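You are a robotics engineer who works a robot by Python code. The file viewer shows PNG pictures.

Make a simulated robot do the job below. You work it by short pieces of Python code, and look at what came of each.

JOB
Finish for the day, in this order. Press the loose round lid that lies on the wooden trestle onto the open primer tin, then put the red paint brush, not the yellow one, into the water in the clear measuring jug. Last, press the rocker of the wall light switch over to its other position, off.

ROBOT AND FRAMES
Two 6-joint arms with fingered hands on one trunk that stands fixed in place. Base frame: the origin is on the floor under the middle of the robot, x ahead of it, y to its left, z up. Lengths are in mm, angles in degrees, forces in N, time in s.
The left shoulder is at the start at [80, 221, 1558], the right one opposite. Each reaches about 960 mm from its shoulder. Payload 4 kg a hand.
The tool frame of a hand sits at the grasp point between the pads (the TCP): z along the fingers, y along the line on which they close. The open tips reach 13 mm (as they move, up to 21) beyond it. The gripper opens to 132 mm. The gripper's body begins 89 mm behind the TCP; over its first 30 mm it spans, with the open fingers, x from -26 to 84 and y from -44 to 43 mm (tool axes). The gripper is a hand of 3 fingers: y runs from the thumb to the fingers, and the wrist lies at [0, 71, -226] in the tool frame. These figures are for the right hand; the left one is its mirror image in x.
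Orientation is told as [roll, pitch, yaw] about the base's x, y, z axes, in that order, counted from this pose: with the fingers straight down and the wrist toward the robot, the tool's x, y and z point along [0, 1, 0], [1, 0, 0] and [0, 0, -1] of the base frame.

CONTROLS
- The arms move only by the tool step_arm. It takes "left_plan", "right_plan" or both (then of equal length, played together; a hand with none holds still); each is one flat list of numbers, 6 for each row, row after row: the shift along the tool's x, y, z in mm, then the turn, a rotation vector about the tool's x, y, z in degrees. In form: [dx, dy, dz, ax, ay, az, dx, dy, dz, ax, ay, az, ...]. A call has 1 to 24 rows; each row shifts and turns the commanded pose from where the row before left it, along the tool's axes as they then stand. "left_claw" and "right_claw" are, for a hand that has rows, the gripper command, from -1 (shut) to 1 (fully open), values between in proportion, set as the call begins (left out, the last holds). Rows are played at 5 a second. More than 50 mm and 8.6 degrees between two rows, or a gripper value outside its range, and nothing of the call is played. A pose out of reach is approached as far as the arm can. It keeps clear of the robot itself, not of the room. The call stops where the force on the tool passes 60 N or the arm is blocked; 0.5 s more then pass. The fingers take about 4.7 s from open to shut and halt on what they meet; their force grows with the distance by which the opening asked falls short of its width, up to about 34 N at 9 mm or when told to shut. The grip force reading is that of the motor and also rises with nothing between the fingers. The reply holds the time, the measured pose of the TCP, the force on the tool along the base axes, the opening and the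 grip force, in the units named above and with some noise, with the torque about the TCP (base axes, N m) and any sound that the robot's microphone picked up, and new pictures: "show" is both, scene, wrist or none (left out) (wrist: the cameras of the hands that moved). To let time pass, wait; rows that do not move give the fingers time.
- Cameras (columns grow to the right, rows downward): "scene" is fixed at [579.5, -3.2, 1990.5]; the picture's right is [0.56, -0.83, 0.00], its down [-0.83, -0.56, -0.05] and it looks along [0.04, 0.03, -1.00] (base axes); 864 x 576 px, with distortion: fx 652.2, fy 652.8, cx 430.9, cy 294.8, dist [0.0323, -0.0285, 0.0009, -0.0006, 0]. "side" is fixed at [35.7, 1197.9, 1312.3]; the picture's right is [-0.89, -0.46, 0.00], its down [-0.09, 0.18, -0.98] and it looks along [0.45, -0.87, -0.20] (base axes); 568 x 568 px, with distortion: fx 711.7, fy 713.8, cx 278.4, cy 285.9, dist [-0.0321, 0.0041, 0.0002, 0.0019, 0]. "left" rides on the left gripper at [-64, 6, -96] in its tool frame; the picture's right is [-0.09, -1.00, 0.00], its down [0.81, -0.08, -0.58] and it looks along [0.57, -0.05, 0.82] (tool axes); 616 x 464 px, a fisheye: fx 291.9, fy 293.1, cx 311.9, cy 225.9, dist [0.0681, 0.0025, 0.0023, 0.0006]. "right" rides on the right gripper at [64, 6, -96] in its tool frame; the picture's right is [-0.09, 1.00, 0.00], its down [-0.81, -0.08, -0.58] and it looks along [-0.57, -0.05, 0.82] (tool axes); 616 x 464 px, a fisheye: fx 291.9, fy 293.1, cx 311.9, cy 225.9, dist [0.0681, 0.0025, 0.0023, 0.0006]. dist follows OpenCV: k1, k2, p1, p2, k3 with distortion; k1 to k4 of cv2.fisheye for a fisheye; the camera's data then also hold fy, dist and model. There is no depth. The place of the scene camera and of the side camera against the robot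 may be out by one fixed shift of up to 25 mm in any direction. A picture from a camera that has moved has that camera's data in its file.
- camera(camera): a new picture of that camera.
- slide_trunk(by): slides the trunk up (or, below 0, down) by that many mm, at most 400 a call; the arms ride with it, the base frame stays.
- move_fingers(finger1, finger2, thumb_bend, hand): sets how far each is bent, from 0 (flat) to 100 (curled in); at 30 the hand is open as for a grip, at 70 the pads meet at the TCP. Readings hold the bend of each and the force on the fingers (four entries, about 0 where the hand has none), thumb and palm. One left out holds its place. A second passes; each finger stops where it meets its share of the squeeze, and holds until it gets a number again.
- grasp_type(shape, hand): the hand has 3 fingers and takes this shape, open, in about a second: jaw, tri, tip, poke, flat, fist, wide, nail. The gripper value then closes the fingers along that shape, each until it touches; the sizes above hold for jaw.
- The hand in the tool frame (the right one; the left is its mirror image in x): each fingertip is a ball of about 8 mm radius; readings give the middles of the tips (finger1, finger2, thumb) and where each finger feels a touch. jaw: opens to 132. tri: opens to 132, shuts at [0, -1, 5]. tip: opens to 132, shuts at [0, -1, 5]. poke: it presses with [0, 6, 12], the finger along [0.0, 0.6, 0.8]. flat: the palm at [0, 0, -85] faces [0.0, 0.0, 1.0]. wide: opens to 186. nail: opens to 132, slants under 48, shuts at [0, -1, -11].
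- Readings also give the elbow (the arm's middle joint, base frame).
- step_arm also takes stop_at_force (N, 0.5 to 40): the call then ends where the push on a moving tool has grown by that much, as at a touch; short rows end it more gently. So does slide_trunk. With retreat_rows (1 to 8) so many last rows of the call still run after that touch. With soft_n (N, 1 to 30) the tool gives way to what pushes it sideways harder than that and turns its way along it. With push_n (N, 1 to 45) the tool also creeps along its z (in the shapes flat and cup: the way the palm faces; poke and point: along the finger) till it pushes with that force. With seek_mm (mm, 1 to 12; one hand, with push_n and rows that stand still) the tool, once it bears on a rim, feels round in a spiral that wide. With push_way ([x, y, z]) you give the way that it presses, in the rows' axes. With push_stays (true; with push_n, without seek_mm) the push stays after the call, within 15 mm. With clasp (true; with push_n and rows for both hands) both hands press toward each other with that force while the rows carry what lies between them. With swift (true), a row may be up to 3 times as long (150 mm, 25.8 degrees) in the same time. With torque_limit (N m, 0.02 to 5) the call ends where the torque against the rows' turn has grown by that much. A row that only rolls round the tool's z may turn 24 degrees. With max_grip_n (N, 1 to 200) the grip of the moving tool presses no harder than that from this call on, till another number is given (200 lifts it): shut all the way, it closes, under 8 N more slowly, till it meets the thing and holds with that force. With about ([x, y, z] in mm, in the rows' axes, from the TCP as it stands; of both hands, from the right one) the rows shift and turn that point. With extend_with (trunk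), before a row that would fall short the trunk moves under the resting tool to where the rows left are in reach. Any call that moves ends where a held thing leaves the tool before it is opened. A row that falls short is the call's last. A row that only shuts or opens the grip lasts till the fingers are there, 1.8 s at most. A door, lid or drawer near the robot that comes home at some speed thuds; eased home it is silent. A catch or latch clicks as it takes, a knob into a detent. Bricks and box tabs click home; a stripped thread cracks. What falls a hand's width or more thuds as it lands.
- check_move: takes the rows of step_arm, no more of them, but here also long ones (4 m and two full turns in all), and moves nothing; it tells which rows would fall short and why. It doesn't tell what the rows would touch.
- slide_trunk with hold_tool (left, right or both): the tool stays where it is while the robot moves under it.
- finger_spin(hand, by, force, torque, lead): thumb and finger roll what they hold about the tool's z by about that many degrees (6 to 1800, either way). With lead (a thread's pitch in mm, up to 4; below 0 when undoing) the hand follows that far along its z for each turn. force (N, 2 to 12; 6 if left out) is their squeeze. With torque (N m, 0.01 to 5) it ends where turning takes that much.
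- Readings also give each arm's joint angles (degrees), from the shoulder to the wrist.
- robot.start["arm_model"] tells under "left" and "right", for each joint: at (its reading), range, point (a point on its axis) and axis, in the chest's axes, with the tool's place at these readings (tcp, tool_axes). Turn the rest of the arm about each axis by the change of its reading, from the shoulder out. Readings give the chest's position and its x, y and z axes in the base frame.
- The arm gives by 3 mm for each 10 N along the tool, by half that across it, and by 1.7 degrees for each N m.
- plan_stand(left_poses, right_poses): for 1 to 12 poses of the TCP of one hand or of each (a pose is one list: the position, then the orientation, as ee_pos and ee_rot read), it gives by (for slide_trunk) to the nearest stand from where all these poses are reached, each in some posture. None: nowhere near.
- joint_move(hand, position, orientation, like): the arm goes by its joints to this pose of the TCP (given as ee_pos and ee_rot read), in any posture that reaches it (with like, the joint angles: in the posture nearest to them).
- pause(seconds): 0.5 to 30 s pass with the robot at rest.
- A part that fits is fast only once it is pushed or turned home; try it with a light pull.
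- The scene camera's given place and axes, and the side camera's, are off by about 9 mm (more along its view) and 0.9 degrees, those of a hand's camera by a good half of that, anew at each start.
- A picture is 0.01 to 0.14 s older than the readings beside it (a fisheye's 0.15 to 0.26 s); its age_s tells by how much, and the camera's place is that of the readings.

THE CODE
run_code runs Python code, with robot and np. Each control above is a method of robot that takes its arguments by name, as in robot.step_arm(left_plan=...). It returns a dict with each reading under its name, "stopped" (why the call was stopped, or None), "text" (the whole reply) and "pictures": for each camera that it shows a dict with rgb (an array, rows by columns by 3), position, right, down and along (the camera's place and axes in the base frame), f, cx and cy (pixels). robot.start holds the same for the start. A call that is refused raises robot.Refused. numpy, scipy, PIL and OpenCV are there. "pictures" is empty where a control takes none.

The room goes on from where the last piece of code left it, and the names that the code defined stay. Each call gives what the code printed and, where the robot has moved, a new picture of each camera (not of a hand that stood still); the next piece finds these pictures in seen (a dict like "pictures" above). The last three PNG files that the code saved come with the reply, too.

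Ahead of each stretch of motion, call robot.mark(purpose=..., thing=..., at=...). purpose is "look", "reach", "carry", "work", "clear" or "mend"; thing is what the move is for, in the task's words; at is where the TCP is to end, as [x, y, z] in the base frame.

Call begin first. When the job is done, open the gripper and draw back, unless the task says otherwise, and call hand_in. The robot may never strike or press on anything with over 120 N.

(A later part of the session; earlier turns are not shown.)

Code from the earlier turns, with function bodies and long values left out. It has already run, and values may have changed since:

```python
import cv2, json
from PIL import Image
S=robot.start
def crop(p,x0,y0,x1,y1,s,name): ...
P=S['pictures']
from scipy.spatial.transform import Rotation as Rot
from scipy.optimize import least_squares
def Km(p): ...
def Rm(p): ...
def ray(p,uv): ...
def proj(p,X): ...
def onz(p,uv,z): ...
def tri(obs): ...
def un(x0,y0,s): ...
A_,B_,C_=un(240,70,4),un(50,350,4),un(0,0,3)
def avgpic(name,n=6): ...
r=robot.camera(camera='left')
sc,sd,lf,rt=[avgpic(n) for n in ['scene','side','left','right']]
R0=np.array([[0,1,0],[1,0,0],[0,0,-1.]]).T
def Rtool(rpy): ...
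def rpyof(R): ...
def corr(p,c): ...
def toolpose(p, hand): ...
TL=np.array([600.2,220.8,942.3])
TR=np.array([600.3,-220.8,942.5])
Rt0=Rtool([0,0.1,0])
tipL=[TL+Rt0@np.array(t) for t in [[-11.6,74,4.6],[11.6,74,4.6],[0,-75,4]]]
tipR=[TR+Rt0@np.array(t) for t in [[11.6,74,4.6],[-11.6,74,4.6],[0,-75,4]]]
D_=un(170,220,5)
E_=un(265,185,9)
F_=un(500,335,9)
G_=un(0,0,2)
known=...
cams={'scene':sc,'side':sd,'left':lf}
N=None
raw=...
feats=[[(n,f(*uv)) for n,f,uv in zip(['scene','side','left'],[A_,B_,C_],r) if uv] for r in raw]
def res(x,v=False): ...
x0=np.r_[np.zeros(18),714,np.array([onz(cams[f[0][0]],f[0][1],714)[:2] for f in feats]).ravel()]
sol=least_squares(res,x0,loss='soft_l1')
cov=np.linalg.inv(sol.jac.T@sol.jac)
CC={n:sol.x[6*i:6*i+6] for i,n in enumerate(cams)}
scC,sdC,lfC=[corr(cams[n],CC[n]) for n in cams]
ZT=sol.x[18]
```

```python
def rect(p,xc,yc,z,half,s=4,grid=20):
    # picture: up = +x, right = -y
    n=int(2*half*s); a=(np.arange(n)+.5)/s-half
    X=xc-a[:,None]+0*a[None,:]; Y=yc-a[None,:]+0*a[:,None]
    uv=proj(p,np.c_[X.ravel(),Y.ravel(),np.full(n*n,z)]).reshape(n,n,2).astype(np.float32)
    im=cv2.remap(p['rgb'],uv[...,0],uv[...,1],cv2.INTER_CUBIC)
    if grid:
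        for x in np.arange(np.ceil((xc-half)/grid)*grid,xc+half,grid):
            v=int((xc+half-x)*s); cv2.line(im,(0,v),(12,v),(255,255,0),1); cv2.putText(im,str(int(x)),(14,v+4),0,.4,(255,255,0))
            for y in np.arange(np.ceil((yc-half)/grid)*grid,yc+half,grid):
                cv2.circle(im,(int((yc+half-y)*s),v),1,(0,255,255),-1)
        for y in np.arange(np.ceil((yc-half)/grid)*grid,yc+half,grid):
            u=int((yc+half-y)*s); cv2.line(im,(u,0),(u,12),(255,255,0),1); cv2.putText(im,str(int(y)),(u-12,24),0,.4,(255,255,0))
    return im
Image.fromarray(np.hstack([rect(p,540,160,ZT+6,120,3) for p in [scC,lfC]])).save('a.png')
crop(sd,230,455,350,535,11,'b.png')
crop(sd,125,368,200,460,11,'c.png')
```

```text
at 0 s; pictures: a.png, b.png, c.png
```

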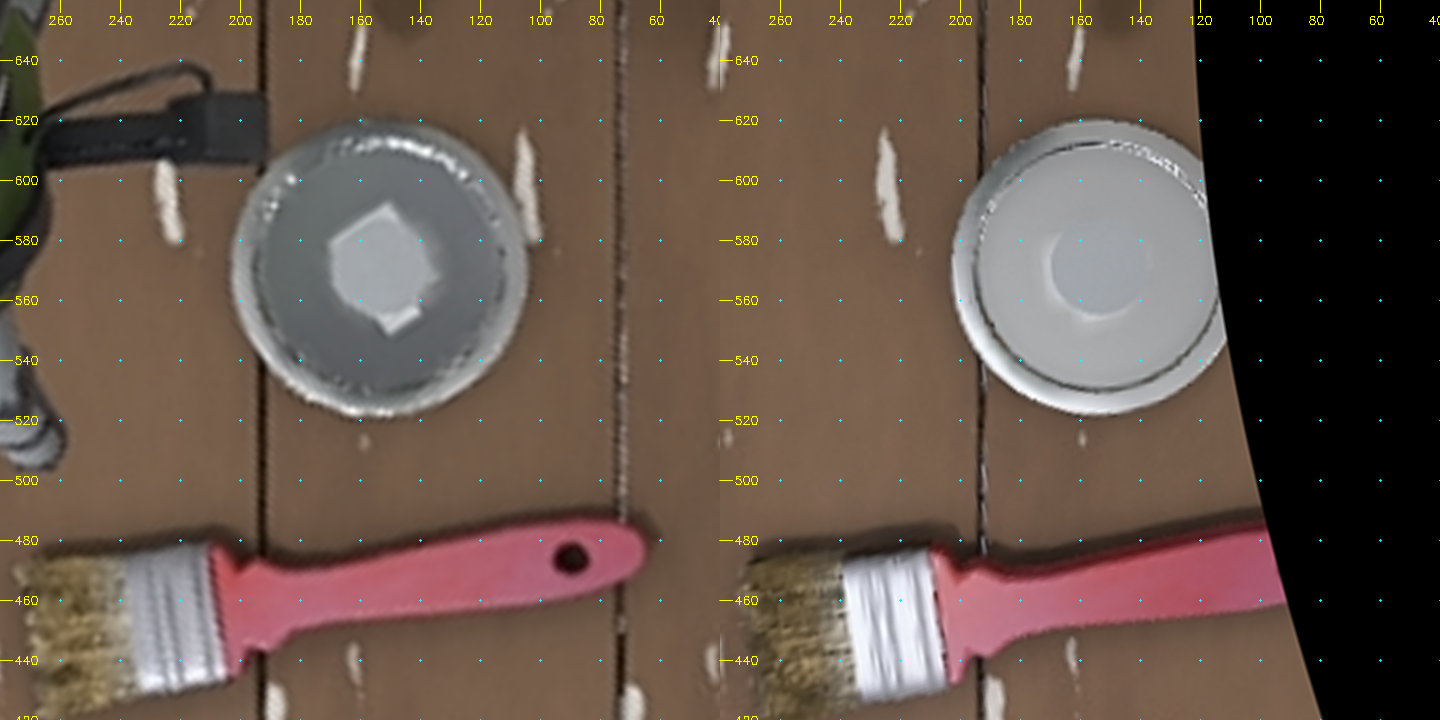

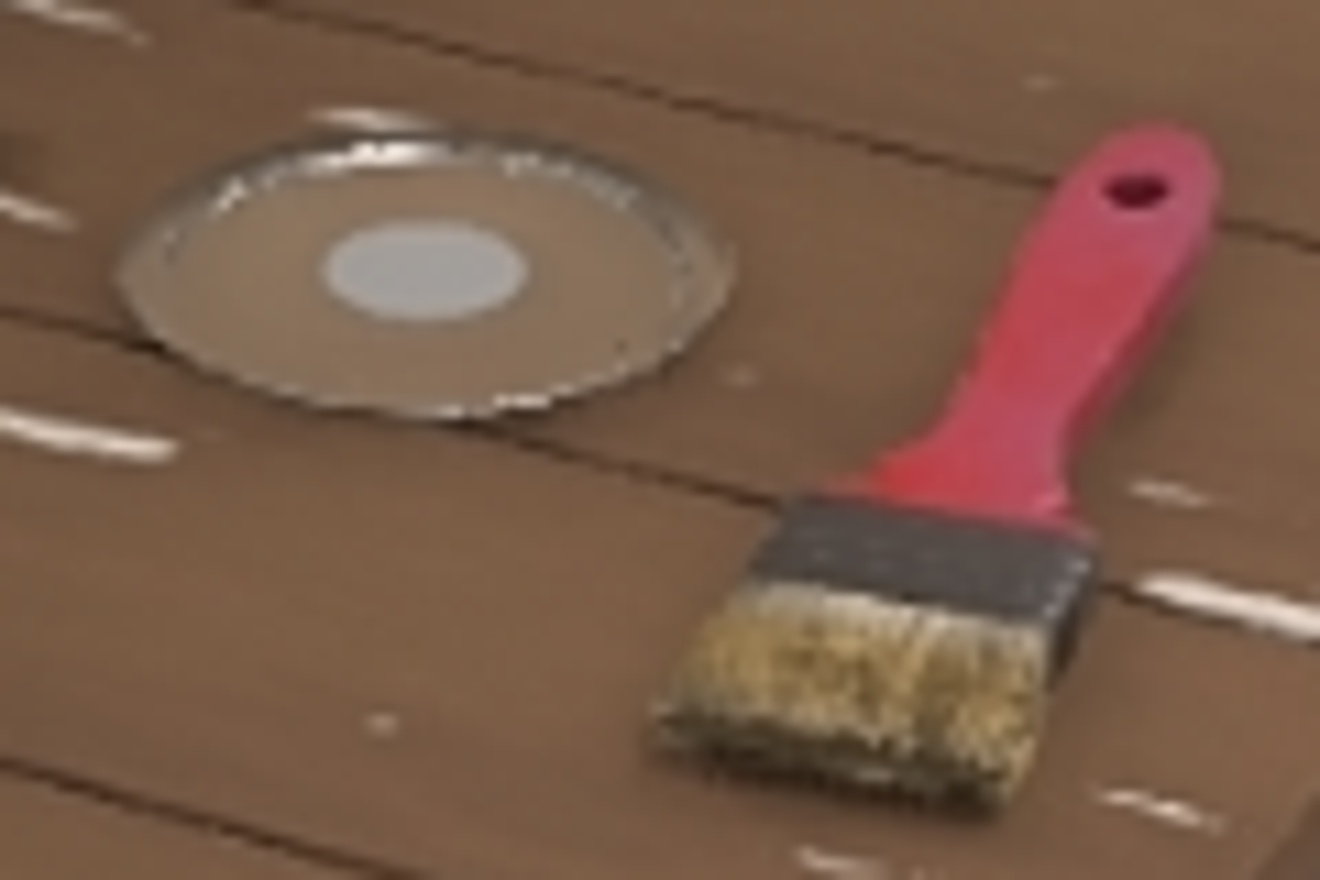

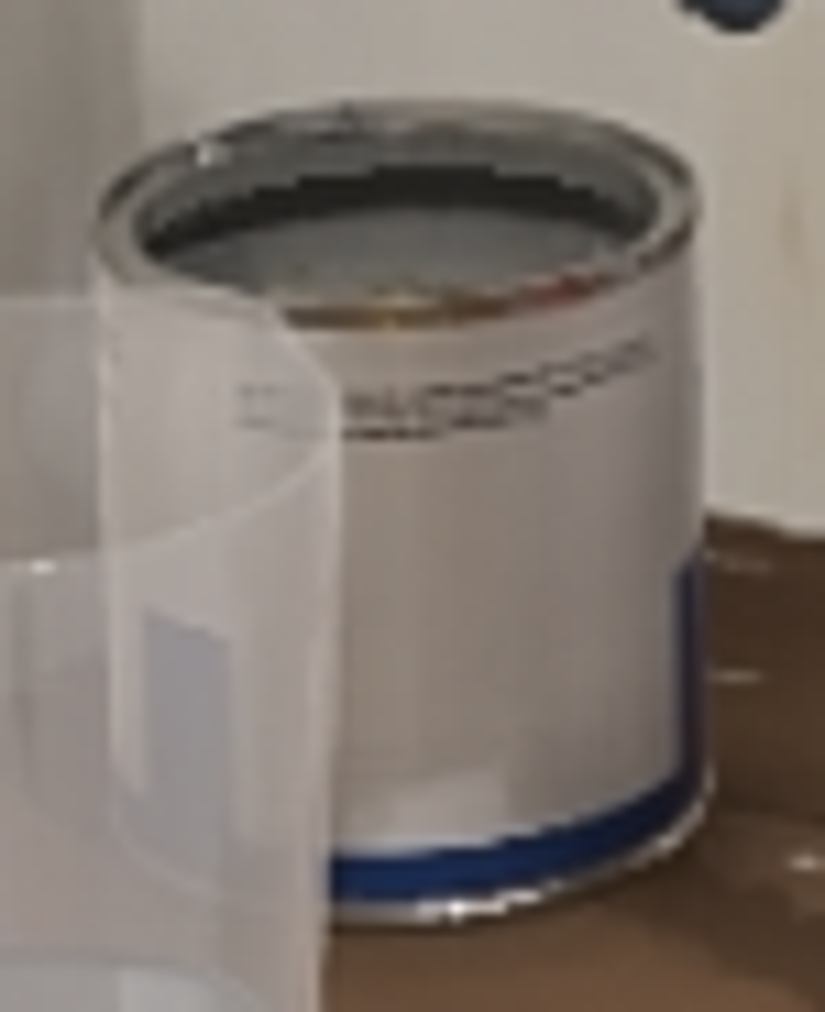

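```python
def fitcirc(obs,x0,fixz=None):
    def rs(x):
        r=[]
        z=x[2] if fixz is None else fixz
        t=np.linspace(0,2*np.pi,1441)
        C=np.c_[x[0]+x[3]*np.cos(t),x[1]+x[3]*np.sin(t),np.full(len(t),z)]
        for p,pts in obs:
            U=proj(p,C); T=np.gradient(U,axis=0); T/=np.linalg.norm(T,axis=1)[:,None]
            for uv in pts:
                i=np.argmin(np.linalg.norm(U-uv,axis=1)); d=uv-U[i]; r.append(d[0]*T[i,1]-d[1]*T[i,0])
        return np.array(r)
    s=least_squares(rs,x0,diff_step=1e-5); return s.x,np.round(s.fun,1)
H_=un(230,455,11);I_=un(125,368,11)
print('lid',fitcirc([(sdC,[H_(*u) for u in [(113,272),(737,268),(425,128),(425,421)]]),(lfC,[C_(*u) for u in [(889,115),(1186,115),(1040,263)]]),(scC,[A_(*u) for u in [(372,866),(578,866),(474,764),(474,969)]])],[571,153,726,49]))
print('dab',tri([(sdC,H_(425,270)),(lfC,C_(1038,117))]))
print('tin',fitcirc([(sdC,[I_(*u) for u in [(90,228),(700,195),(400,98),(400,316)]]),(lfC,[C_(*u) for u in [(60,162),(20,157)]]),(scC,[A_(*u) for u in [(753,418),(999,418),(876,296),(876,541)]])],[845,115,830,54]))
print('tinbase',fitcirc([(sdC,[I_(*u) for u in [(400,924),(713,790),(600,888)]]),(lfC,[C_(*u) for u in [(330,128),(400,70),(428,10)]]),(scC,[A_(*u) for u in [(865,584),(790,560),(940,555)]])],[845,115,720,54],fixz=ZT+1))
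print('jug',fitcirc([(sdC,[B_(*u) for u in [(136,240),(425,225),(280,282),(260,181)]]),(scC,[A_(*u) for u in [(455,123),(560,180),(360,160)]]),(lfC,[C_(*u) for u in [(103,560),(120,650),(125,490)]])],[790,300,880,60]))
print('jugbase',fitcirc([(sdC,[B_(*u) for u in [(175,565),(412,545),(290,600)]]),(scC,[A_(*u) for u in [(490,451),(560,415)]]),(lfC,[C_(*u) for u in [(588,480),(540,380),(470,345)]])],[790,300,720,50],fixz=ZT+1))
print('water',fitcirc([(sdC,[B_(*u) for u in [(168,485),(410,465),(290,522),(290,422)]]),(scC,[A_(*u) for u in [(478,224),(578,310),(400,255)]])],[790,300,760,50]))
print('hole',tri([(scC,A_(468,1107)),(sdC,H_(1136,190))]))
print('ferr1',tri([(scC,A_(270,962)),(sdC,H_(795,492)),(lfC,C_(1272,321))]))
print('ferr2',tri([(scC,A_(227,1044)),(sdC,H_(1095,538)),(lfC,C_(1386,324))]))
J_=un(630,70,7);K_=un(150,135,12)
for n,a,b in [('topL',(378,325),(335,272)),('topR',(607,478),(468,268)),('botL',(277,395),(315,575)),('botR',(493,541),(445,562)),('scrL',(298,294),(263,422)),('scrR',(622,507),(462,412)),('plTL',(352,160),(222,188)),('plTR',(808,462),(478,182))]:
    print(n,tri([(scC,J_(*a)),(sdC,K_(*b))]))
print(onz(scC,A_(828,208),ZT),onz(scC,A_(195,1130),ZT),onz(scC,(391,423),ZT),onz(scC,(551,187),ZT),onz(scC,(347,55),ZT))
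```

```text
lid (array([570.4, 153.4, 721.7,  49.9]), array([-0.3, -0.1, -0.3, -0.3,  0.3, -0.2, -0.1,  0.4, -0.2,  0. ,  0.4]))
dab (array([570.7, 153.5, 721.5]), [array([ 0., -0.]), array([-0.,  0.])])
tin (array([835.9, 103.2, 835. ,  54.3]), array([-0.1,  0.3, -0.6, -0.9,  0.9, -0.5, -0.5,  0.3, -0.2, -0.2]))
tinbase (array([835.5, 103.8, 720. ,  53.9]), array([ 0.5,  0.1,  0.4, -0.4,  0.7,  0.1, -0.1, -1.2,  0.2]))
jug (array([781.8, 292.2, 865.2,  59.6]), array([-0.2, -0.3,  0. , -0.5, -0.5, -0.3,  0.8,  0.7, -0.4,  0.1]))
jugbase (array([781.7, 293.5, 720. ,  50.3]), array([-0.1, -0.5,  0.6, -0.3, -0.1, -0.1,  0.6,  0. ]))
water (array([781.7, 293.3, 755.8,  50.4]), array([-0.7, -0.3,  0.5,  0.2,  0.2,  0.2,  0.3]))
hole (array([474.1,  89.7, 729.7]), [array([-0. ,  0.2]), array([-0.2,  0. ])])
ferr1 (array([479. , 208.5, 731.2]), [array([-0.5, -0.6]), array([0.3, 0. ]), array([ 0.2, -1.1])])
ferr2 (array([434.5, 201.9, 731.7]), [array([-0.3,  0.2]), array([-0.4,  0. ]), array([ 0.1, -0.4])])
topL (array([ 931. , -107.5, 1271.6]), [array([ 0. , -0.3]), array([0.1, 0. ])])
topR (array([ 930.8, -150.1, 1271.6]), [array([ 0. , -0.4]), array([0.2, 0.1])])
botL (array([ 937.6, -107.8, 1217.4]), [array([-0. ,  0.2]), array([-0.1, -0. ])])
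botR (array([ 937.5, -150.9, 1217.6]), [array([ 0. , -0.4]), array([0.2, 0.1])])
scrL (array([ 940.9,  -97.8, 1245. ]), [array([ 0. , -0.1]), array([0., 0.])])
scrR (array([ 940.4, -160.3, 1245. ]), [array([-0. ,  0.3]), array([-0.1, -0. ])])
plTL (array([ 942.4,  -88.4, 1286.6]), [array([-0. ,  0.2]), array([-0.1, -0. ])])
plTR (array([ 942.3, -171. , 1286.9]), [array([ 0.1, -0.4]), array([0.2, 0.1])])
[933.6 192.6 719.6] [391.1 192.9 719.6] [390.3 -46.3 719.6] [940.6 -47.7 719.6] [933.4 428.4 719.6]
at 0 s; pictures: none, as the robot has not moved
```

```python
Image.fromarray(np.hstack([rect(p,570.6,153.4,ZT,70,4) for p in [scC,lfC,sdC]])).save('a.png')
crop(lf,285,0,405,100,10,'b.png')
crop(lf,0,0,150,70,9,'c.png')
for yaw in [0,60,90,120,135,150,160,180,-150,-120,-90]:
    try:
        r=robot.plan_stand(left_poses=[[835.7,103.4,848,0,0,yaw],[835.7,103.4,880,0,0,yaw]])
        print(yaw,r['text'])
    except Exception as e: print(yaw,e)
```

```text
0 by: None
60 by: None
90 by: None
120 by: None
135 by: None
150 by: None
160 by: None
180 by: None
-150 by: None
-120 by: None
-90 by: None
at 0 s; pictures: scene, side, a.png, b.png, c.png
```

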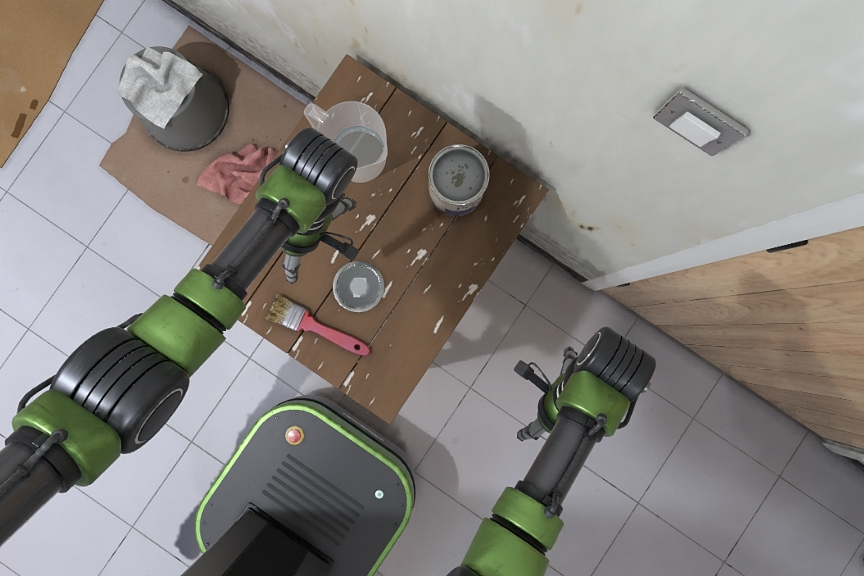

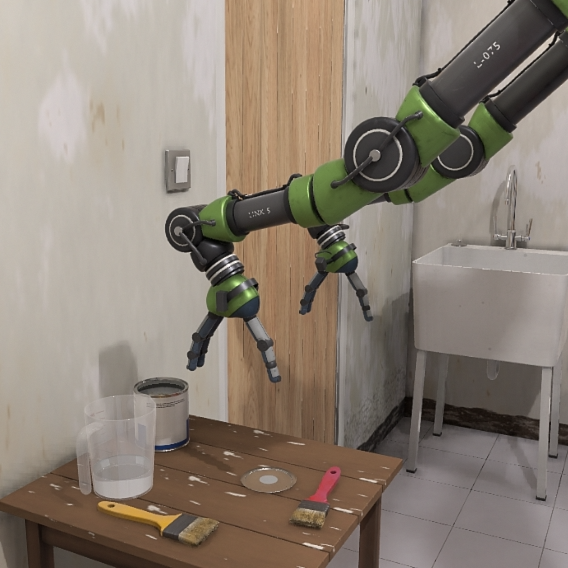

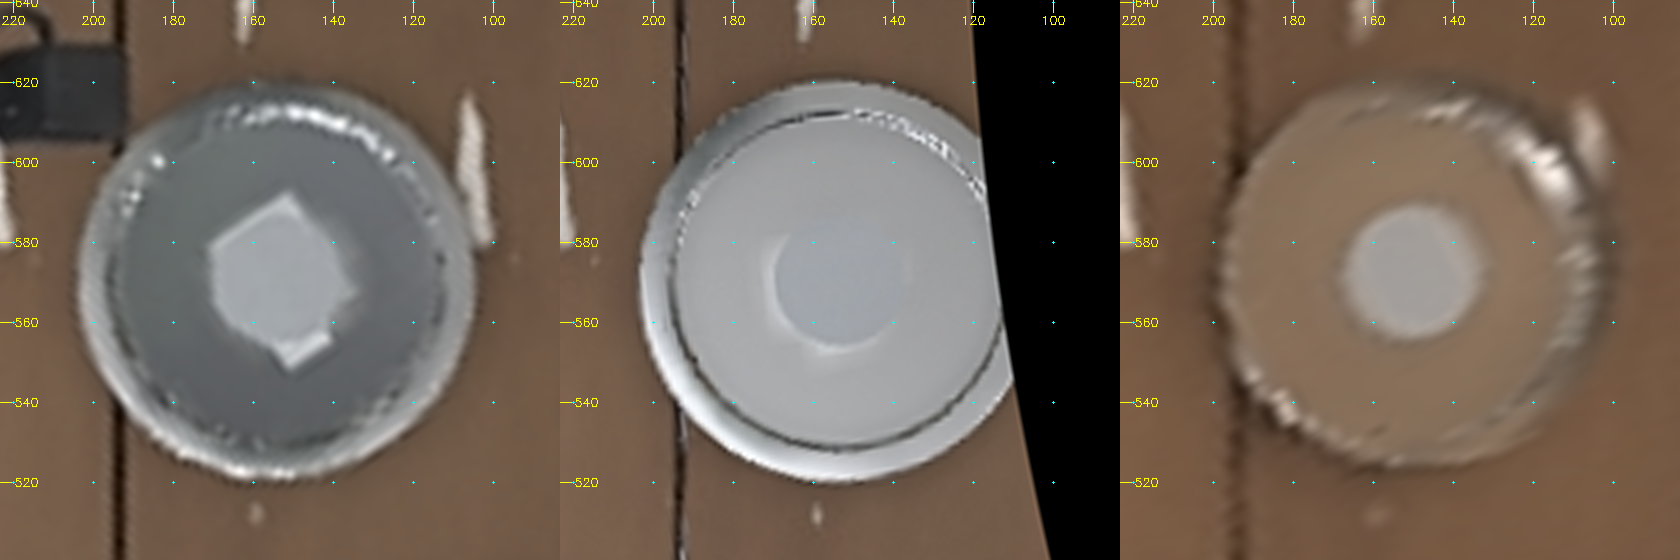

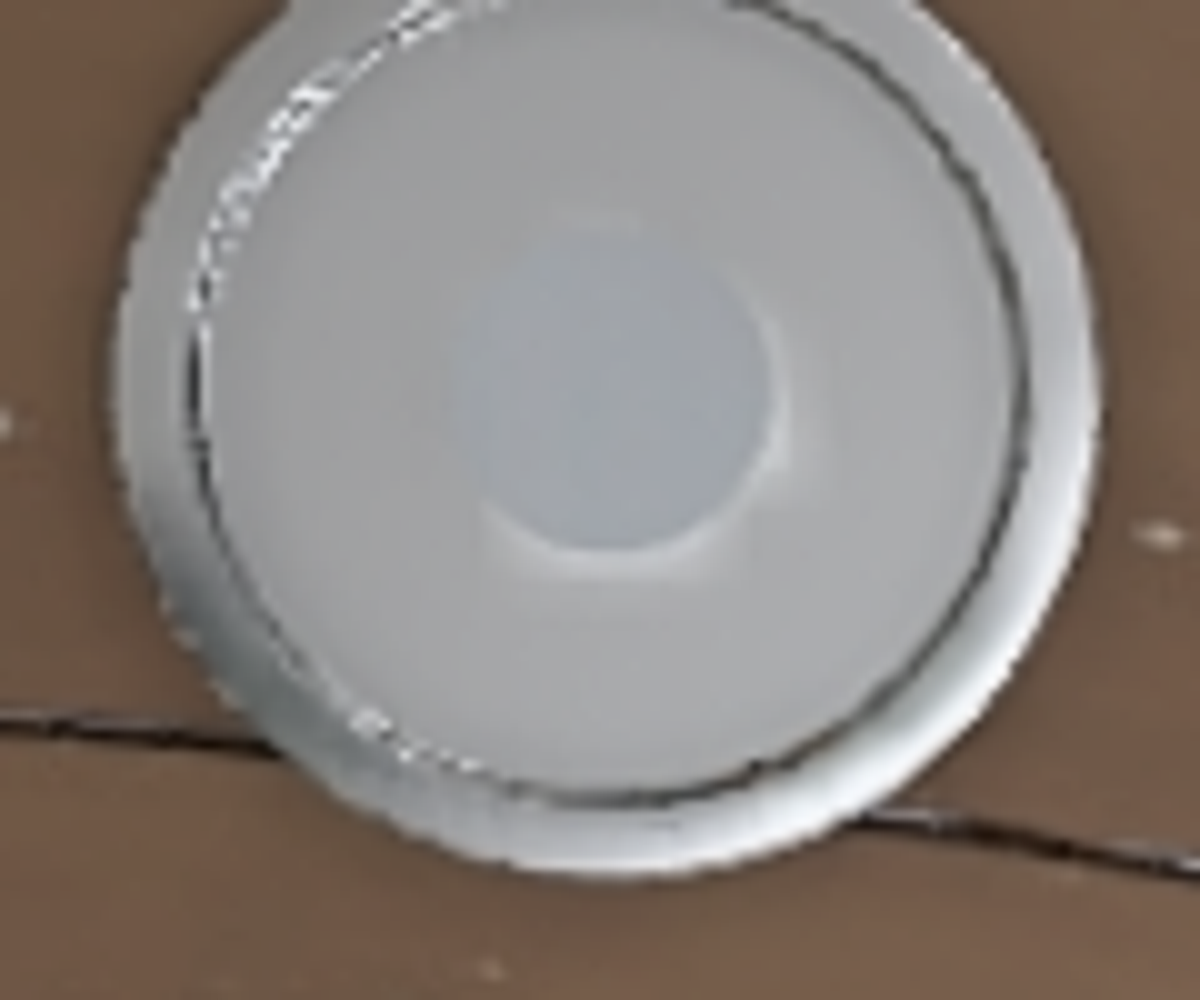

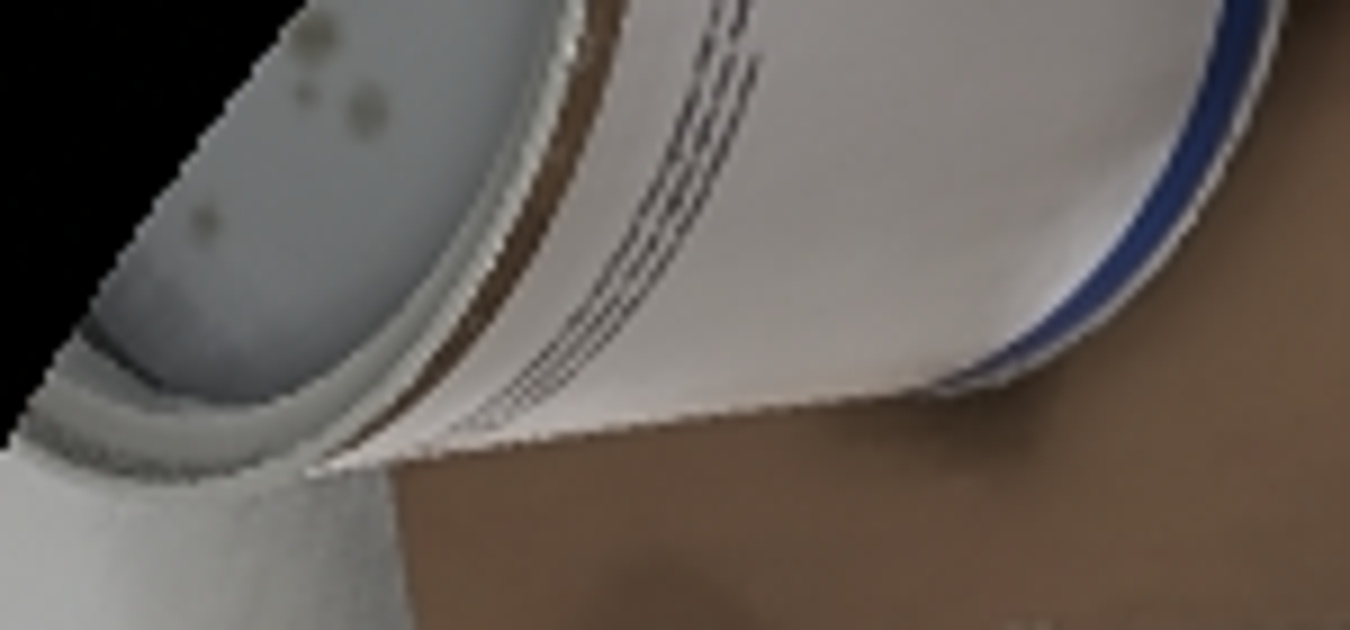

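```python
AM=S['arm_model']
def fk(hand,q,chest,full=False):
    m=AM[hand]; R=np.eye(3);t=np.zeros(3);pts=[]
    for i in range(7):
        a=np.array(m['axis'][i]);p=np.array(m['point'][i])
        pts.append(R@p+t)
        if np.linalg.norm(a)<.5: continue
        Ri=Rot.from_rotvec(a/np.linalg.norm(a)*np.radians(q[i]-m['at'][i])).as_matrix()
        t=t+R@(p-Ri@p);R=R@Ri
    Rc=np.array(S['chest axes']).T
    pos=Rc@(R@np.array(m['tcp'])+t)+chest; Rt=Rc@R@np.array(m['tool_axes']).T
    if full: return pos,Rt,[Rc@p+chest for p in pts]
    return pos,Rt
ch=np.array(S['chest position'])
print(fk('left',S['left_joint angles'],ch,True))
def ik(hand,pos,R,chz,q0):
    idx=[0,1,3,4,5,6]; rg=np.array(AM[hand]['range'])[idx]
    c=np.array([5.7,.5,chz])
    def rs(x):
        q=np.zeros(7);q[idx]=x;p,Rt=fk(hand,q,c)
        return np.r_[p-pos,300*Rot.from_matrix(Rt@R.T).as_rotvec()]
    s=least_squares(rs,np.clip(np.array(q0,float)[idx],rg[:,0]+.1,rg[:,1]-.1),bounds=(rg[:,0],rg[:,1]))
    q=np.zeros(7);q[idx]=s.x;return q,np.linalg.norm(s.fun)
for yaw in [120,135,150,160,-150,-165]:
  for chz in [1250,1200,1150,1100]:
    print(yaw,chz,ik('left',[835.7,103.4,848],Rtool([0,0,yaw]),chz,[0,60,0,30,0,-50,yaw]))
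for x in [835,830,825,820,810,800,780]:
    print(x,[ (yaw,robot.plan_stand(left_poses=[[x,103.4,848,0,0,yaw]])['by']) for yaw in [90,135,150,-150,-170]])
```

```text
(array([597.4, 221.3, 944. ]), array([[ 0.,  1.,  0.],
       [ 1., -0., -0.],
       [-0.,  0., -1.]]), [array([  80.1,  221.3, 1661.4]), array([  80.1,  221.3, 1557.8]), array([ 150.6,  221.3, 1470.2]), array([ 344.6,  221.3, 1289.4]), array([ 441.7,  221.3, 1226.1]), array([ 667.3,  221.3, 1169.8]), array([ 622.5,  221.3, 1116. ])])
120 1250 (array([ -4.6,  70.2,   0. ,  12.1,  37. , -60.5, 112.1]), np.float64(18.47687901712694))
120 1200 (array([ -4.5,  74.2,   0. ,  12.1,  35.7, -64.5, 115. ]), np.float64(10.043511807500751))
120 1150 (array([ -4.5,  78.1,   0. ,  12.1,  34.7, -68.4, 117.7]), np.float64(4.417736061606561))
120 1100 (array([ -4.5,  82.1,   0. ,  12.1,  33.8, -72. , 120.2]), np.float64(1.5742580932464736))
135 1250 (array([ -5.5,  70.1,   0. ,  12.1,  30.7, -52.7, 128. ]), np.float64(7.830926146286904))
135 1200 (array([ -5.5,  71.4,   0. ,  17.8,  28.3, -59.6, 132.5]), np.float64(2.4180976160771736e-13))
135 1150 (array([ -5.5,  69.9,   0. ,  29.2,  26.1, -68.4, 137.5]), np.float64(2.3262826369198993e-13))
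135 1100 (array([ -5.5,  72.3,   0. ,  32.7,  25.2, -73.7, 140.2]), np.float64(2.625672036860945e-13))
150 1250 (array([ -6.8,  70.1,   0. ,  12.1,  20.5, -46.4, 147.4]), np.float64(0.2014985800346464))
150 1200 (array([ -6.8,  64.7,   0. ,  31.6,  17.1, -59.7, 153. ]), np.float64(4.622425942597535e-13))
150 1150 (array([ -6.8,  65.9,   0. ,  37.4,  16. , -66.5, 155.3]), np.float64(5.036769874419645e-13))
150 1100 (array([ -6.8,  68.8,   0. ,  40. ,  15.5, -71.7, 156.9]), np.float64(6.221164450993521e-13))
160 1250 (array([ -7.7,  64.7,   0. ,  23.2,  10.4, -49. , 163.7]), np.float64(4.844290407140073e-13))
160 1200 (array([ -7.7,  63.1,   0. ,  34.8,   9.2, -58.9, 165.8]), np.float64(1.6591093822868236e-13))
160 1150 (array([ -7.7,  64.6,   0. ,  40. ,   8.6, -65.6, 167. ]), np.float64(1.6025910826208373e-13))
160 1100 (array([ -7.7,  67.6,   0. ,  42.4,   8.3, -70.8, 167.8]), np.float64(6.566163696429985e-13))
-150 1250 (array([ -12.4,   70.1,    0. ,   12.1,  -32.2,  -54. , -124.9]), np.float64(9.581741363758923))
-150 1200 (array([ -12.4,   74.1,    0. ,   12.1,  -30.6,  -58.3, -127.7]), np.float64(1.0470033097699336))
-150 1150 (array([ -12.4,   71.2,    0. ,   26.6,  -27.8,  -68.5, -134.1]), np.float64(4.552989783054845e-13))
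-150 1100 (array([ -12.4,   73.2,    0. ,   30.6,  -26.8,  -73.9, -137. ]), np.float64(1.9435949275958578e-11))
-165 1250 (array([ -11.2,   70.1,    0. ,   12.1,  -22.7,  -47.4, -143.5]), np.float64(1.3341159583579822))
-165 1200 (array([ -11.2,   65.4,    0. ,   30.2,  -19.1,  -60. , -149.5]), np.float64(4.7673354103471e-14))
-165 1150 (array([ -11.2,   66.4,    0. ,   36.4,  -18. ,  -66.9, -152.1]), np.float64(6.08903167027809e-13))
-165 1100 (array([ -11.2,   69.2,    0. ,   39. ,  -17.4,  -72.1, -153.8]), np.float64(1.8303373260188594e-13))
835 [(90, None), (135, None), (150, None), (-150, None), (-170, None)]
830 [(90, None), (135, None), (150, None), (-150, None), (-170, None)]
825 [(90, None), (135, None), (150, None), (-150, None), (-170, None)]
820 [(90, None), (135, None), (150, -500.0), (-150, None), (-170, -500.0)]
810 [(90, None), (135, -500.0), (150, -400.0), (-150, None), (-170, -400.0)]
800 [(90, None), (135, -400.0), (150, -400.0), (-150, -400.0), (-170, -400.0)]
780 [(90, None), (135, -400.0), (150, -400.0), (-150, -400.0), (-170, -400.0)]
at 0 s; pictures: scene, side
```

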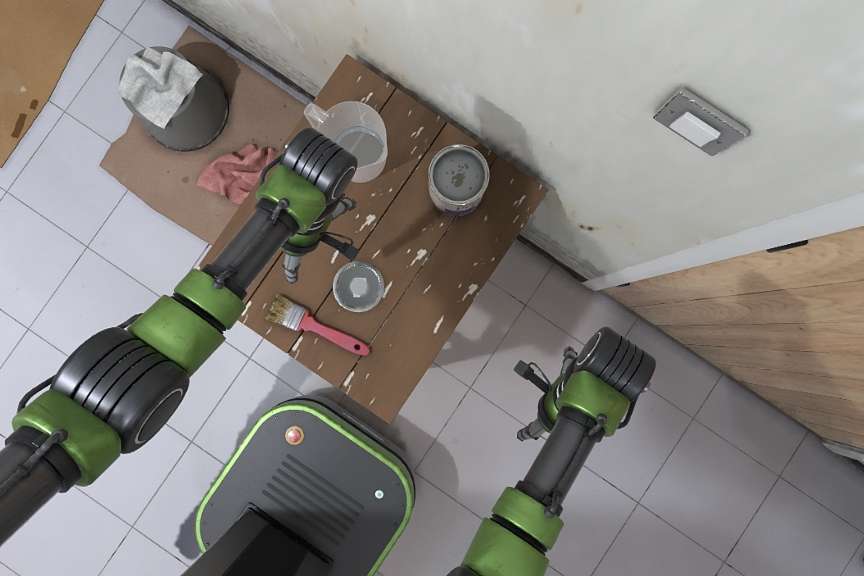

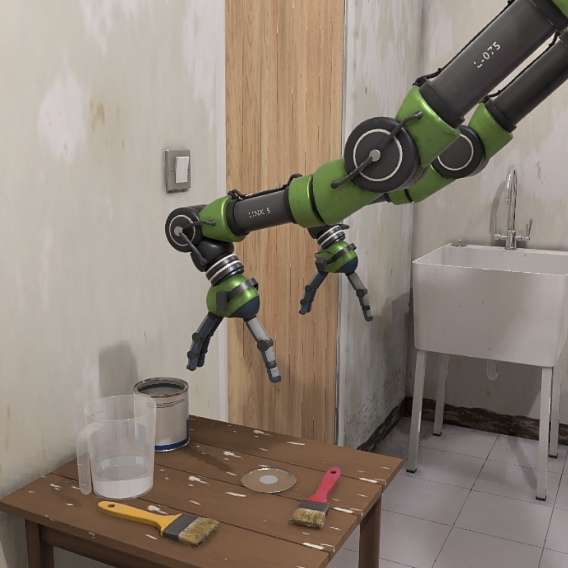

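```python
from scipy.spatial.transform import Slerp
def rows_from(poses):
    out=[]
    for (p0,Ra),(p1,Rb) in zip(poses[:-1],poses[1:]):
        out+=list(Ra.T@(np.array(p1,float)-p0))+list(np.degrees(Rot.from_matrix(Ra.T@Rb).as_rotvec()))
    return [float(v) for v in out]
def line(a,b,n=None,step=40,ang=8.3,ease=False):
    (p0,Ra),(p1,Rb)=a,b; p0=np.array(p0,float);p1=np.array(p1,float)
    rv=Rot.from_matrix(Ra.T@Rb).as_rotvec()
    if n is None: n=int(max(1,np.ceil(np.linalg.norm(p1-p0)/step),np.ceil(np.degrees(np.linalg.norm(rv))/ang)))
    ts=np.arange(1,n+1)/n
    if ease: ts=.5*ts+.5*(3*ts**2-2*ts**3)
    return [(p0+(p1-p0)*t,Ra@Rot.from_rotvec(rv*t).as_matrix()) for t in ts]
def cur(hand):
    return toolpose(robot.camera(camera=hand)['pictures'][hand],hand)
a=cur('left');print(a[0],rpyof(a[1]))
RL=Rtool([0,0,-165])
b=(np.array([571,153.4,900]),RL)
print(robot.check_move(left_plan=rows_from([a]+line(a,b)))['text'])
print(robot.check_move(left_plan=rows_from([a]+line(a,b,n=6)+[(np.array([835.7,103.4,850]),RL)]))['text'])
q=S['left_joint angles']
for p,R in line(a,b):
    q,e=ik('left',p,R,1557.7,q);print(q,round(e,1))
for chz in [1200,1158]:
  for p,R in [([571,153,738],RL),([835.7,103.4,890],RL),([835.7,103.4,850],RL),([472,100,735],Rtool([0,0,-171.4]))]:
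    q2,e=ik('left',p,R,chz,q);print(chz,p,q2,round(e,1),fk('left',q2,np.array([5.7,.5,chz]),True)[2][3:6])
```

```text
[599.7 221.2 942.8] [ 0.   0.1 -0. ]
every row is in reach
left fingertips at the last pose, as now bent (base frame): [[495.0, 145.0, 896.0], [501.0, 122.0, 896.0], [642.0, 172.0, 897.0]]
left hand would fall short: row 7 (row 7: the arm is stretched; short by 139.0 mm and 0.0 degrees; the last pose is in reach with the trunk moved by -300.0 mm; with extend_with the robot looks for a place from which the rows are in reach)
left fingertips at the last pose, as now bent (base frame): [[760.0, 95.0, 846.0], [766.0, 72.0, 846.0], [907.0, 122.0, 847.0]]
[  -1.3   39.8    0.    34.7   -4.9 -114.3   -7.3] 0.0
[  -2.6   39.     0.    35.8   -9.7 -113.8  -14.6] 0.0
[  -3.9   37.8    0.    37.6  -14.4 -112.9  -21.9] 0.0
[  -5.2   36.4    0.    39.8  -18.8 -111.7  -29.2] 0.0
[  -6.4   34.7    0.    42.4  -23.  -110.1  -36.4] 0.0
[  -7.6   32.9    0.    45.2  -26.9 -108.1  -43.4] 0.0
[  -8.7   31.     0.    48.1  -30.3 -105.6  -50.3] 0.0
[  -9.7   29.     0.    51.   -33.3 -102.7  -57.1] 0.0
[-10.6  26.9   0.   54.  -35.7 -99.3 -63.7] 0.0
[-11.4  24.9   0.   56.9 -37.7 -95.6 -70.2] 0.0
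[-12.1  22.8   0.   59.7 -39.1 -91.5 -76.5] 0.0
[-12.7  20.8   0.   62.4 -40.  -87.2 -82.8] 0.0
[-13.1  18.9   0.   64.9 -40.3 -82.6 -89.2] 0.0
[-13.4  17.    0.   67.3 -40.  -77.9 -95.7] 0.0
[ -13.5   15.2    0.    69.5  -39.1  -73.  -102.4] 0.0
[ -13.4   13.5    0.    71.4  -37.5  -68.  -109.4] 0.0
[ -13.1   12.     0.    73.1  -35.1  -63.2 -117. ] 0.0
[ -12.8   10.7    0.    74.5  -31.8  -58.5 -125.3] 0.0
[ -12.2    9.6    0.    75.6  -27.4  -54.1 -134.5] 0.0
[ -11.5    8.6    0.    76.4  -21.9  -50.3 -144.7] 0.0
1200 [571, 153, 738] [ -11.6   11.3    0.   106.2  -16.9  -80.9 -156.3] 0.0 [array([188.2, 199.1, 839.8]), array([300.5, 176.1, 856.5]), array([502.8, 134.7, 963.6])]
1200 [835.7, 103.4, 890] [ -11.2   66.1    0.    35.7  -18.1  -65.9 -151.7] 0.0 [array([ 431.4,  151.7, 1082.8]), array([ 544.1,  129.3, 1068.1]), array([ 767.5,   85.1, 1115.6])]
1200 [835.7, 103.4, 850] [ -11.2   65.3    0.    30.6  -19.1  -60.3 -149.6] 0.0 [array([ 429.9,  152. , 1078.2]), array([ 540.5,  130.1, 1051.7]), array([ 767.5,   85.1, 1075.6])]
1200 [472, 100, 735] [ -22.3   -0.9    0.   120.5  -19.4  -84.2 -153.4] 0.0 [array([109.6, 209.2, 824.6]), array([215. , 166. , 845.7]), array([402.2,  89.4, 960.6])]
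1158 [571, 153, 738] [ -11.6   13.9    0.   110.2  -16.7  -87.3 -158.2] 0.0 [array([204.5, 195.8, 803.3]), array([314.1, 173.4, 833.2]), array([502.8, 134.7, 963.6])]
1158 [835.7, 103.4, 890] [ -11.2   68.2    0.    38.5  -17.5  -70.6 -153.3] 0.0 [array([ 435.4,  150.9, 1053.9]), array([ 548.9,  128.4, 1049. ]), array([ 767.5,   85.1, 1115.6])]
1158 [835.7, 103.4, 850] [ -11.2   66.2    0.    35.9  -18.1  -66.2 -151.8] 0.0 [array([ 431.6,  151.6, 1041.3]), array([ 544.4,  129.3, 1027.1]), array([ 767.5,   85.1, 1075.6])]
1158 [472, 100, 735] [ -22.3    2.2    0.   124.9  -19.3  -91.2 -155.8] 0.0 [array([128.4, 201.5, 784.9]), array([230.3, 159.8, 820.5]), array([402.2,  89.4, 960.6])]
at 0 s; pictures: scene, side
```

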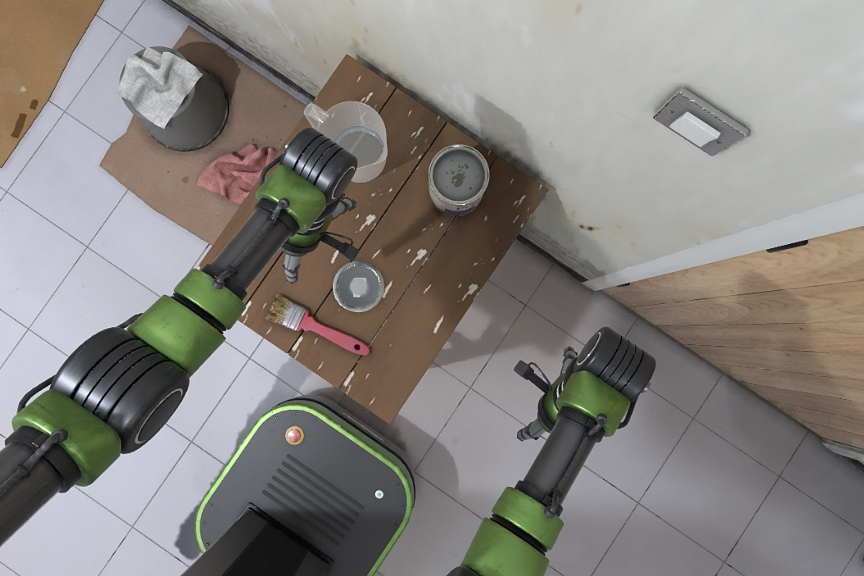

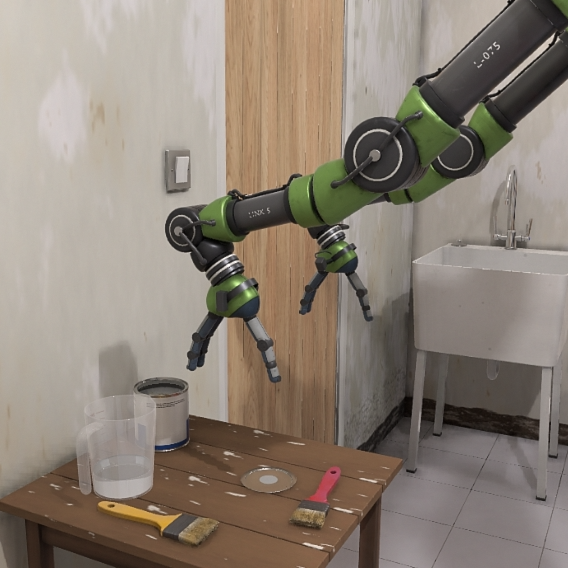

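```python
def show(r,hand='left'):
    print('stopped:',r['stopped'])
    for l in r['text'].split('\n'):
        if not l.startswith('right' if hand=='left' else 'left') and not l.startswith('chest axes'): print(l)
robot.mark(purpose='reach',thing='loose round lid',at=[571,153,738])
r=robot.step_arm(left_plan=rows_from([a]+line(a,b)),left_claw=0.78)
show(r)
V1={n:avgpic(n,3) for n in ['left','scene','side']}
print(cur('left')[0],rpyof(cur('left')[1]))
crop(V1['left'],0,0,616,464,2,'a.png')
```

```text
stopped: None
t: 5.3
left_ee_pos: [569.7, 152.9, 901.7]
left_ee_rot: [0.0, 0.4, -165.0]
left_contact_force: [1.2, -1.2, -0.5]
left_ft_torque: [0.01, -0.03, 0.0]
left_finger_gap: 116.9
left_finger_force: 0.2
left_shape: jaw
left_bend: [35.0, 35.0, 34.0]
left_finger forces: [0.1, 0.0, 0.0, 0.1, 0.0, 0.0]
left_fingertips: [[-12.3, 66.0, 4.9], [12.1, 65.5, 4.7], [-0.3, -68.5, 4.2]]
left_joint angles: [-11.7, 7.7, 0.0, 77.9, -22.2, -50.4, -144.4]
left_elbow: [167.0, 203.7, 1191.6]
left joints allow a turn about the tool's z of: [10.0, -330.0]
trunk travel left (down, up): [-811.0, 29.0]
chest position: [4.6, -0.6, 1558.5]
[569.9 153.  901.7] [   0.     0.3 -165.1]
at 5 s; pictures: scene, left, side, a.png
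```

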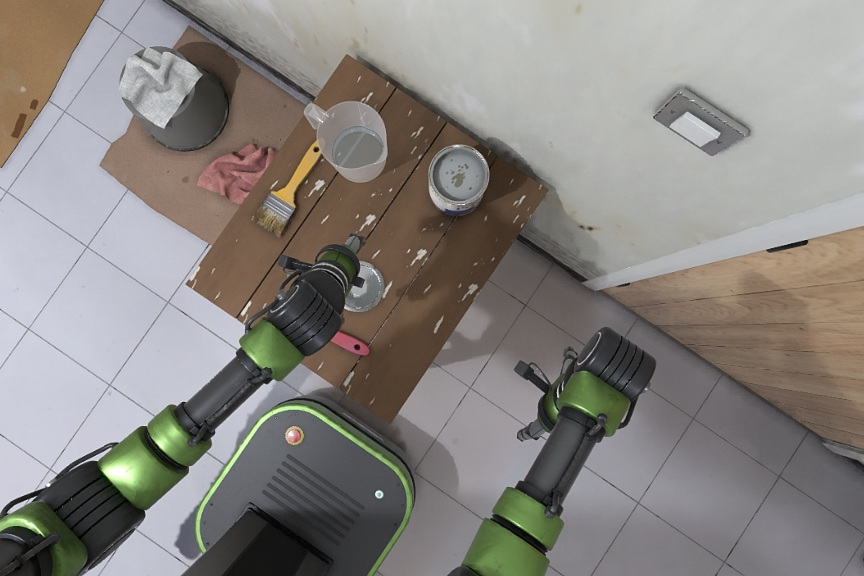

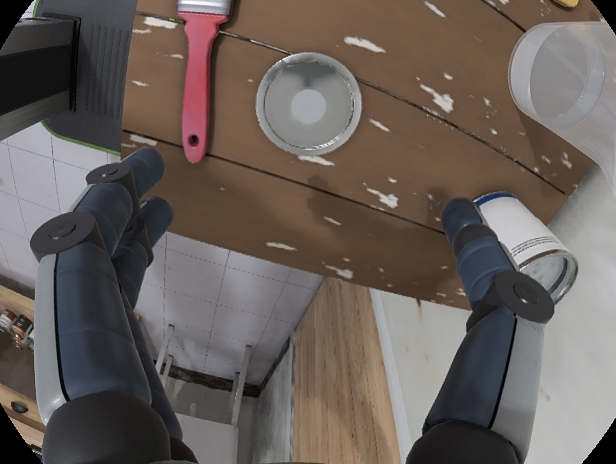

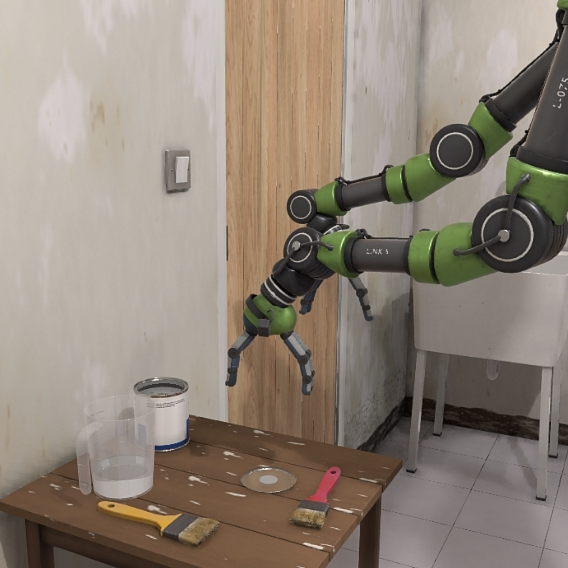

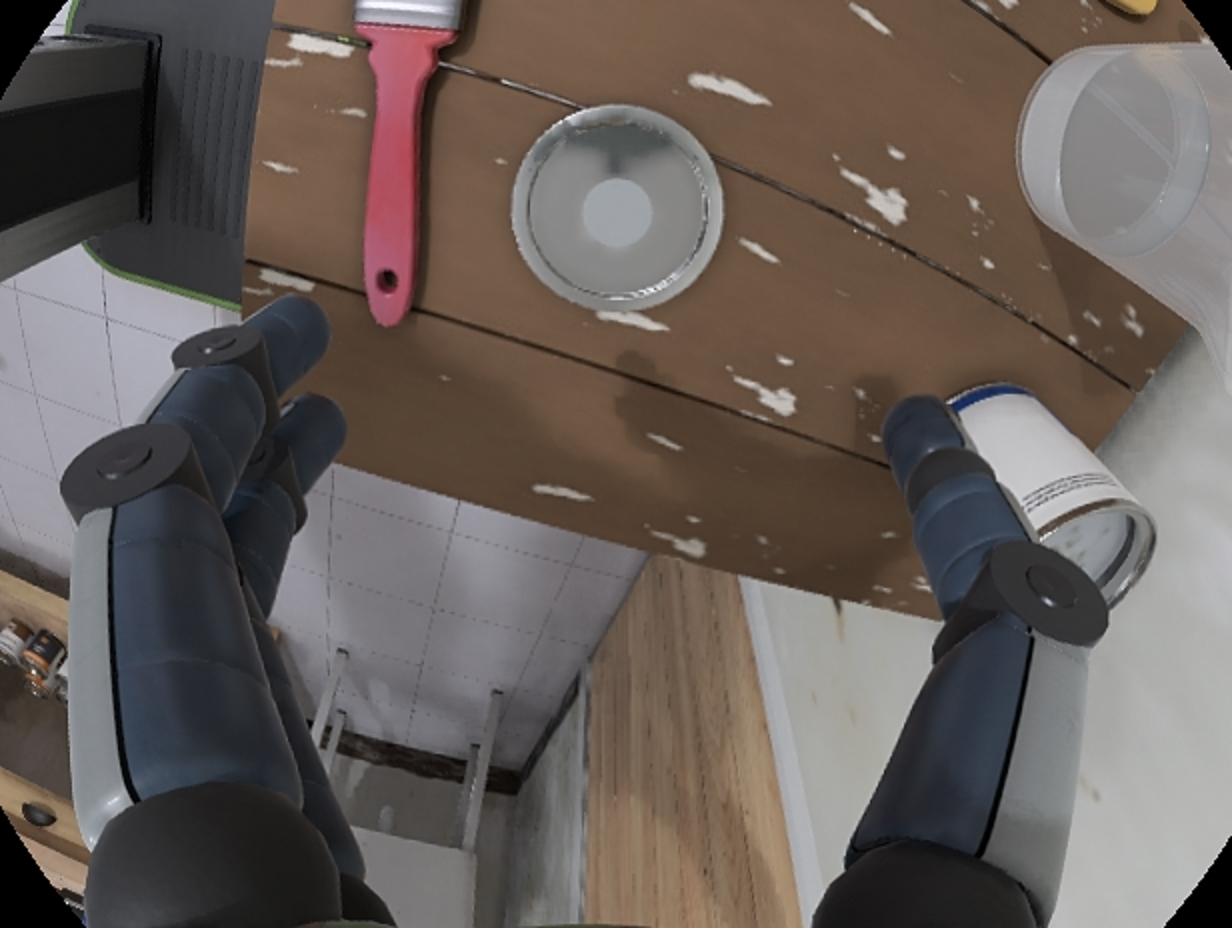

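```python
r=robot.slide_trunk(by=-250,hold_tool='left'); show(r)
if r['stopped'] is None and r['left_ee_pos'][2]>890:
    r=robot.slide_trunk(by=-130); show(r)
V2={n:avgpic(n,3) for n in ['left','scene','side']}
print(cur('left')[0],rpyof(cur('left')[1]))
crop(V2['left'],0,0,616,464,2,'a.png')
Image.fromarray(np.hstack([rect(corr(p,CC['left']),570.6,153.4,ZT,80,3.5) for p in [lf,V1['left'],V2['left']]])).save('b.png')
```

```text
stopped: None
t: 9.6
left_ee_pos: [568.8, 154.1, 901.5]
left_ee_rot: [0.0, 0.4, -165.0]
left_contact_force: [0.3, 0.7, 0.1]
left_ft_torque: [0.0, 0.04, 0.01]
left_finger_gap: 116.9
left_finger_force: 0.0
left_shape: jaw
left_bend: [35.0, 35.0, 34.0]
left_finger forces: [0.0, 0.1, 0.1, 0.0, 0.0, 0.0]
left_fingertips: [[-12.3, 66.0, 4.9], [12.1, 65.5, 4.7], [-0.3, -68.5, 4.2]]
left_joint angles: [-11.7, 14.2, 0.0, 112.7, -17.0, -89.5, -158.9]
left_elbow: [207.3, 198.9, 953.8]
trunk travel left (down, up): [-561.0, 279.0]
chest position: [3.8, -0.5, 1308.5]
stopped: None
t: 11.8
left_ee_pos: [570.0, 152.1, 773.2]
left_ee_rot: [-0.1, 0.2, -164.9]
left_contact_force: [0.1, 0.0, -0.5]
left_ft_torque: [-0.03, 0.03, 0.01]
left_finger_gap: 116.9
left_finger_force: 0.1
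left_shape: jaw
left_bend: [35.0, 35.0, 34.0]
left_finger forces: [0.1, 0.0, 0.0, 0.0, 0.1, 0.0]
left_fingertips: [[-12.3, 66.0, 4.9], [12.1, 65.5, 4.7], [-0.3, -68.5, 4.2]]
left_joint angles: [-11.7, 14.4, 0.0, 112.5, -17.0, -89.7, -158.9]
left_elbow: [206.5, 196.9, 825.2]
trunk travel left (down, up): [-431.0, 409.0]
chest position: [3.5, -0.8, 1177.8]
[571.  152.3 773. ] [  -0.1    0.2 -164.9]
at 12 s; pictures: scene, right, left, side, a.png, b.png
```

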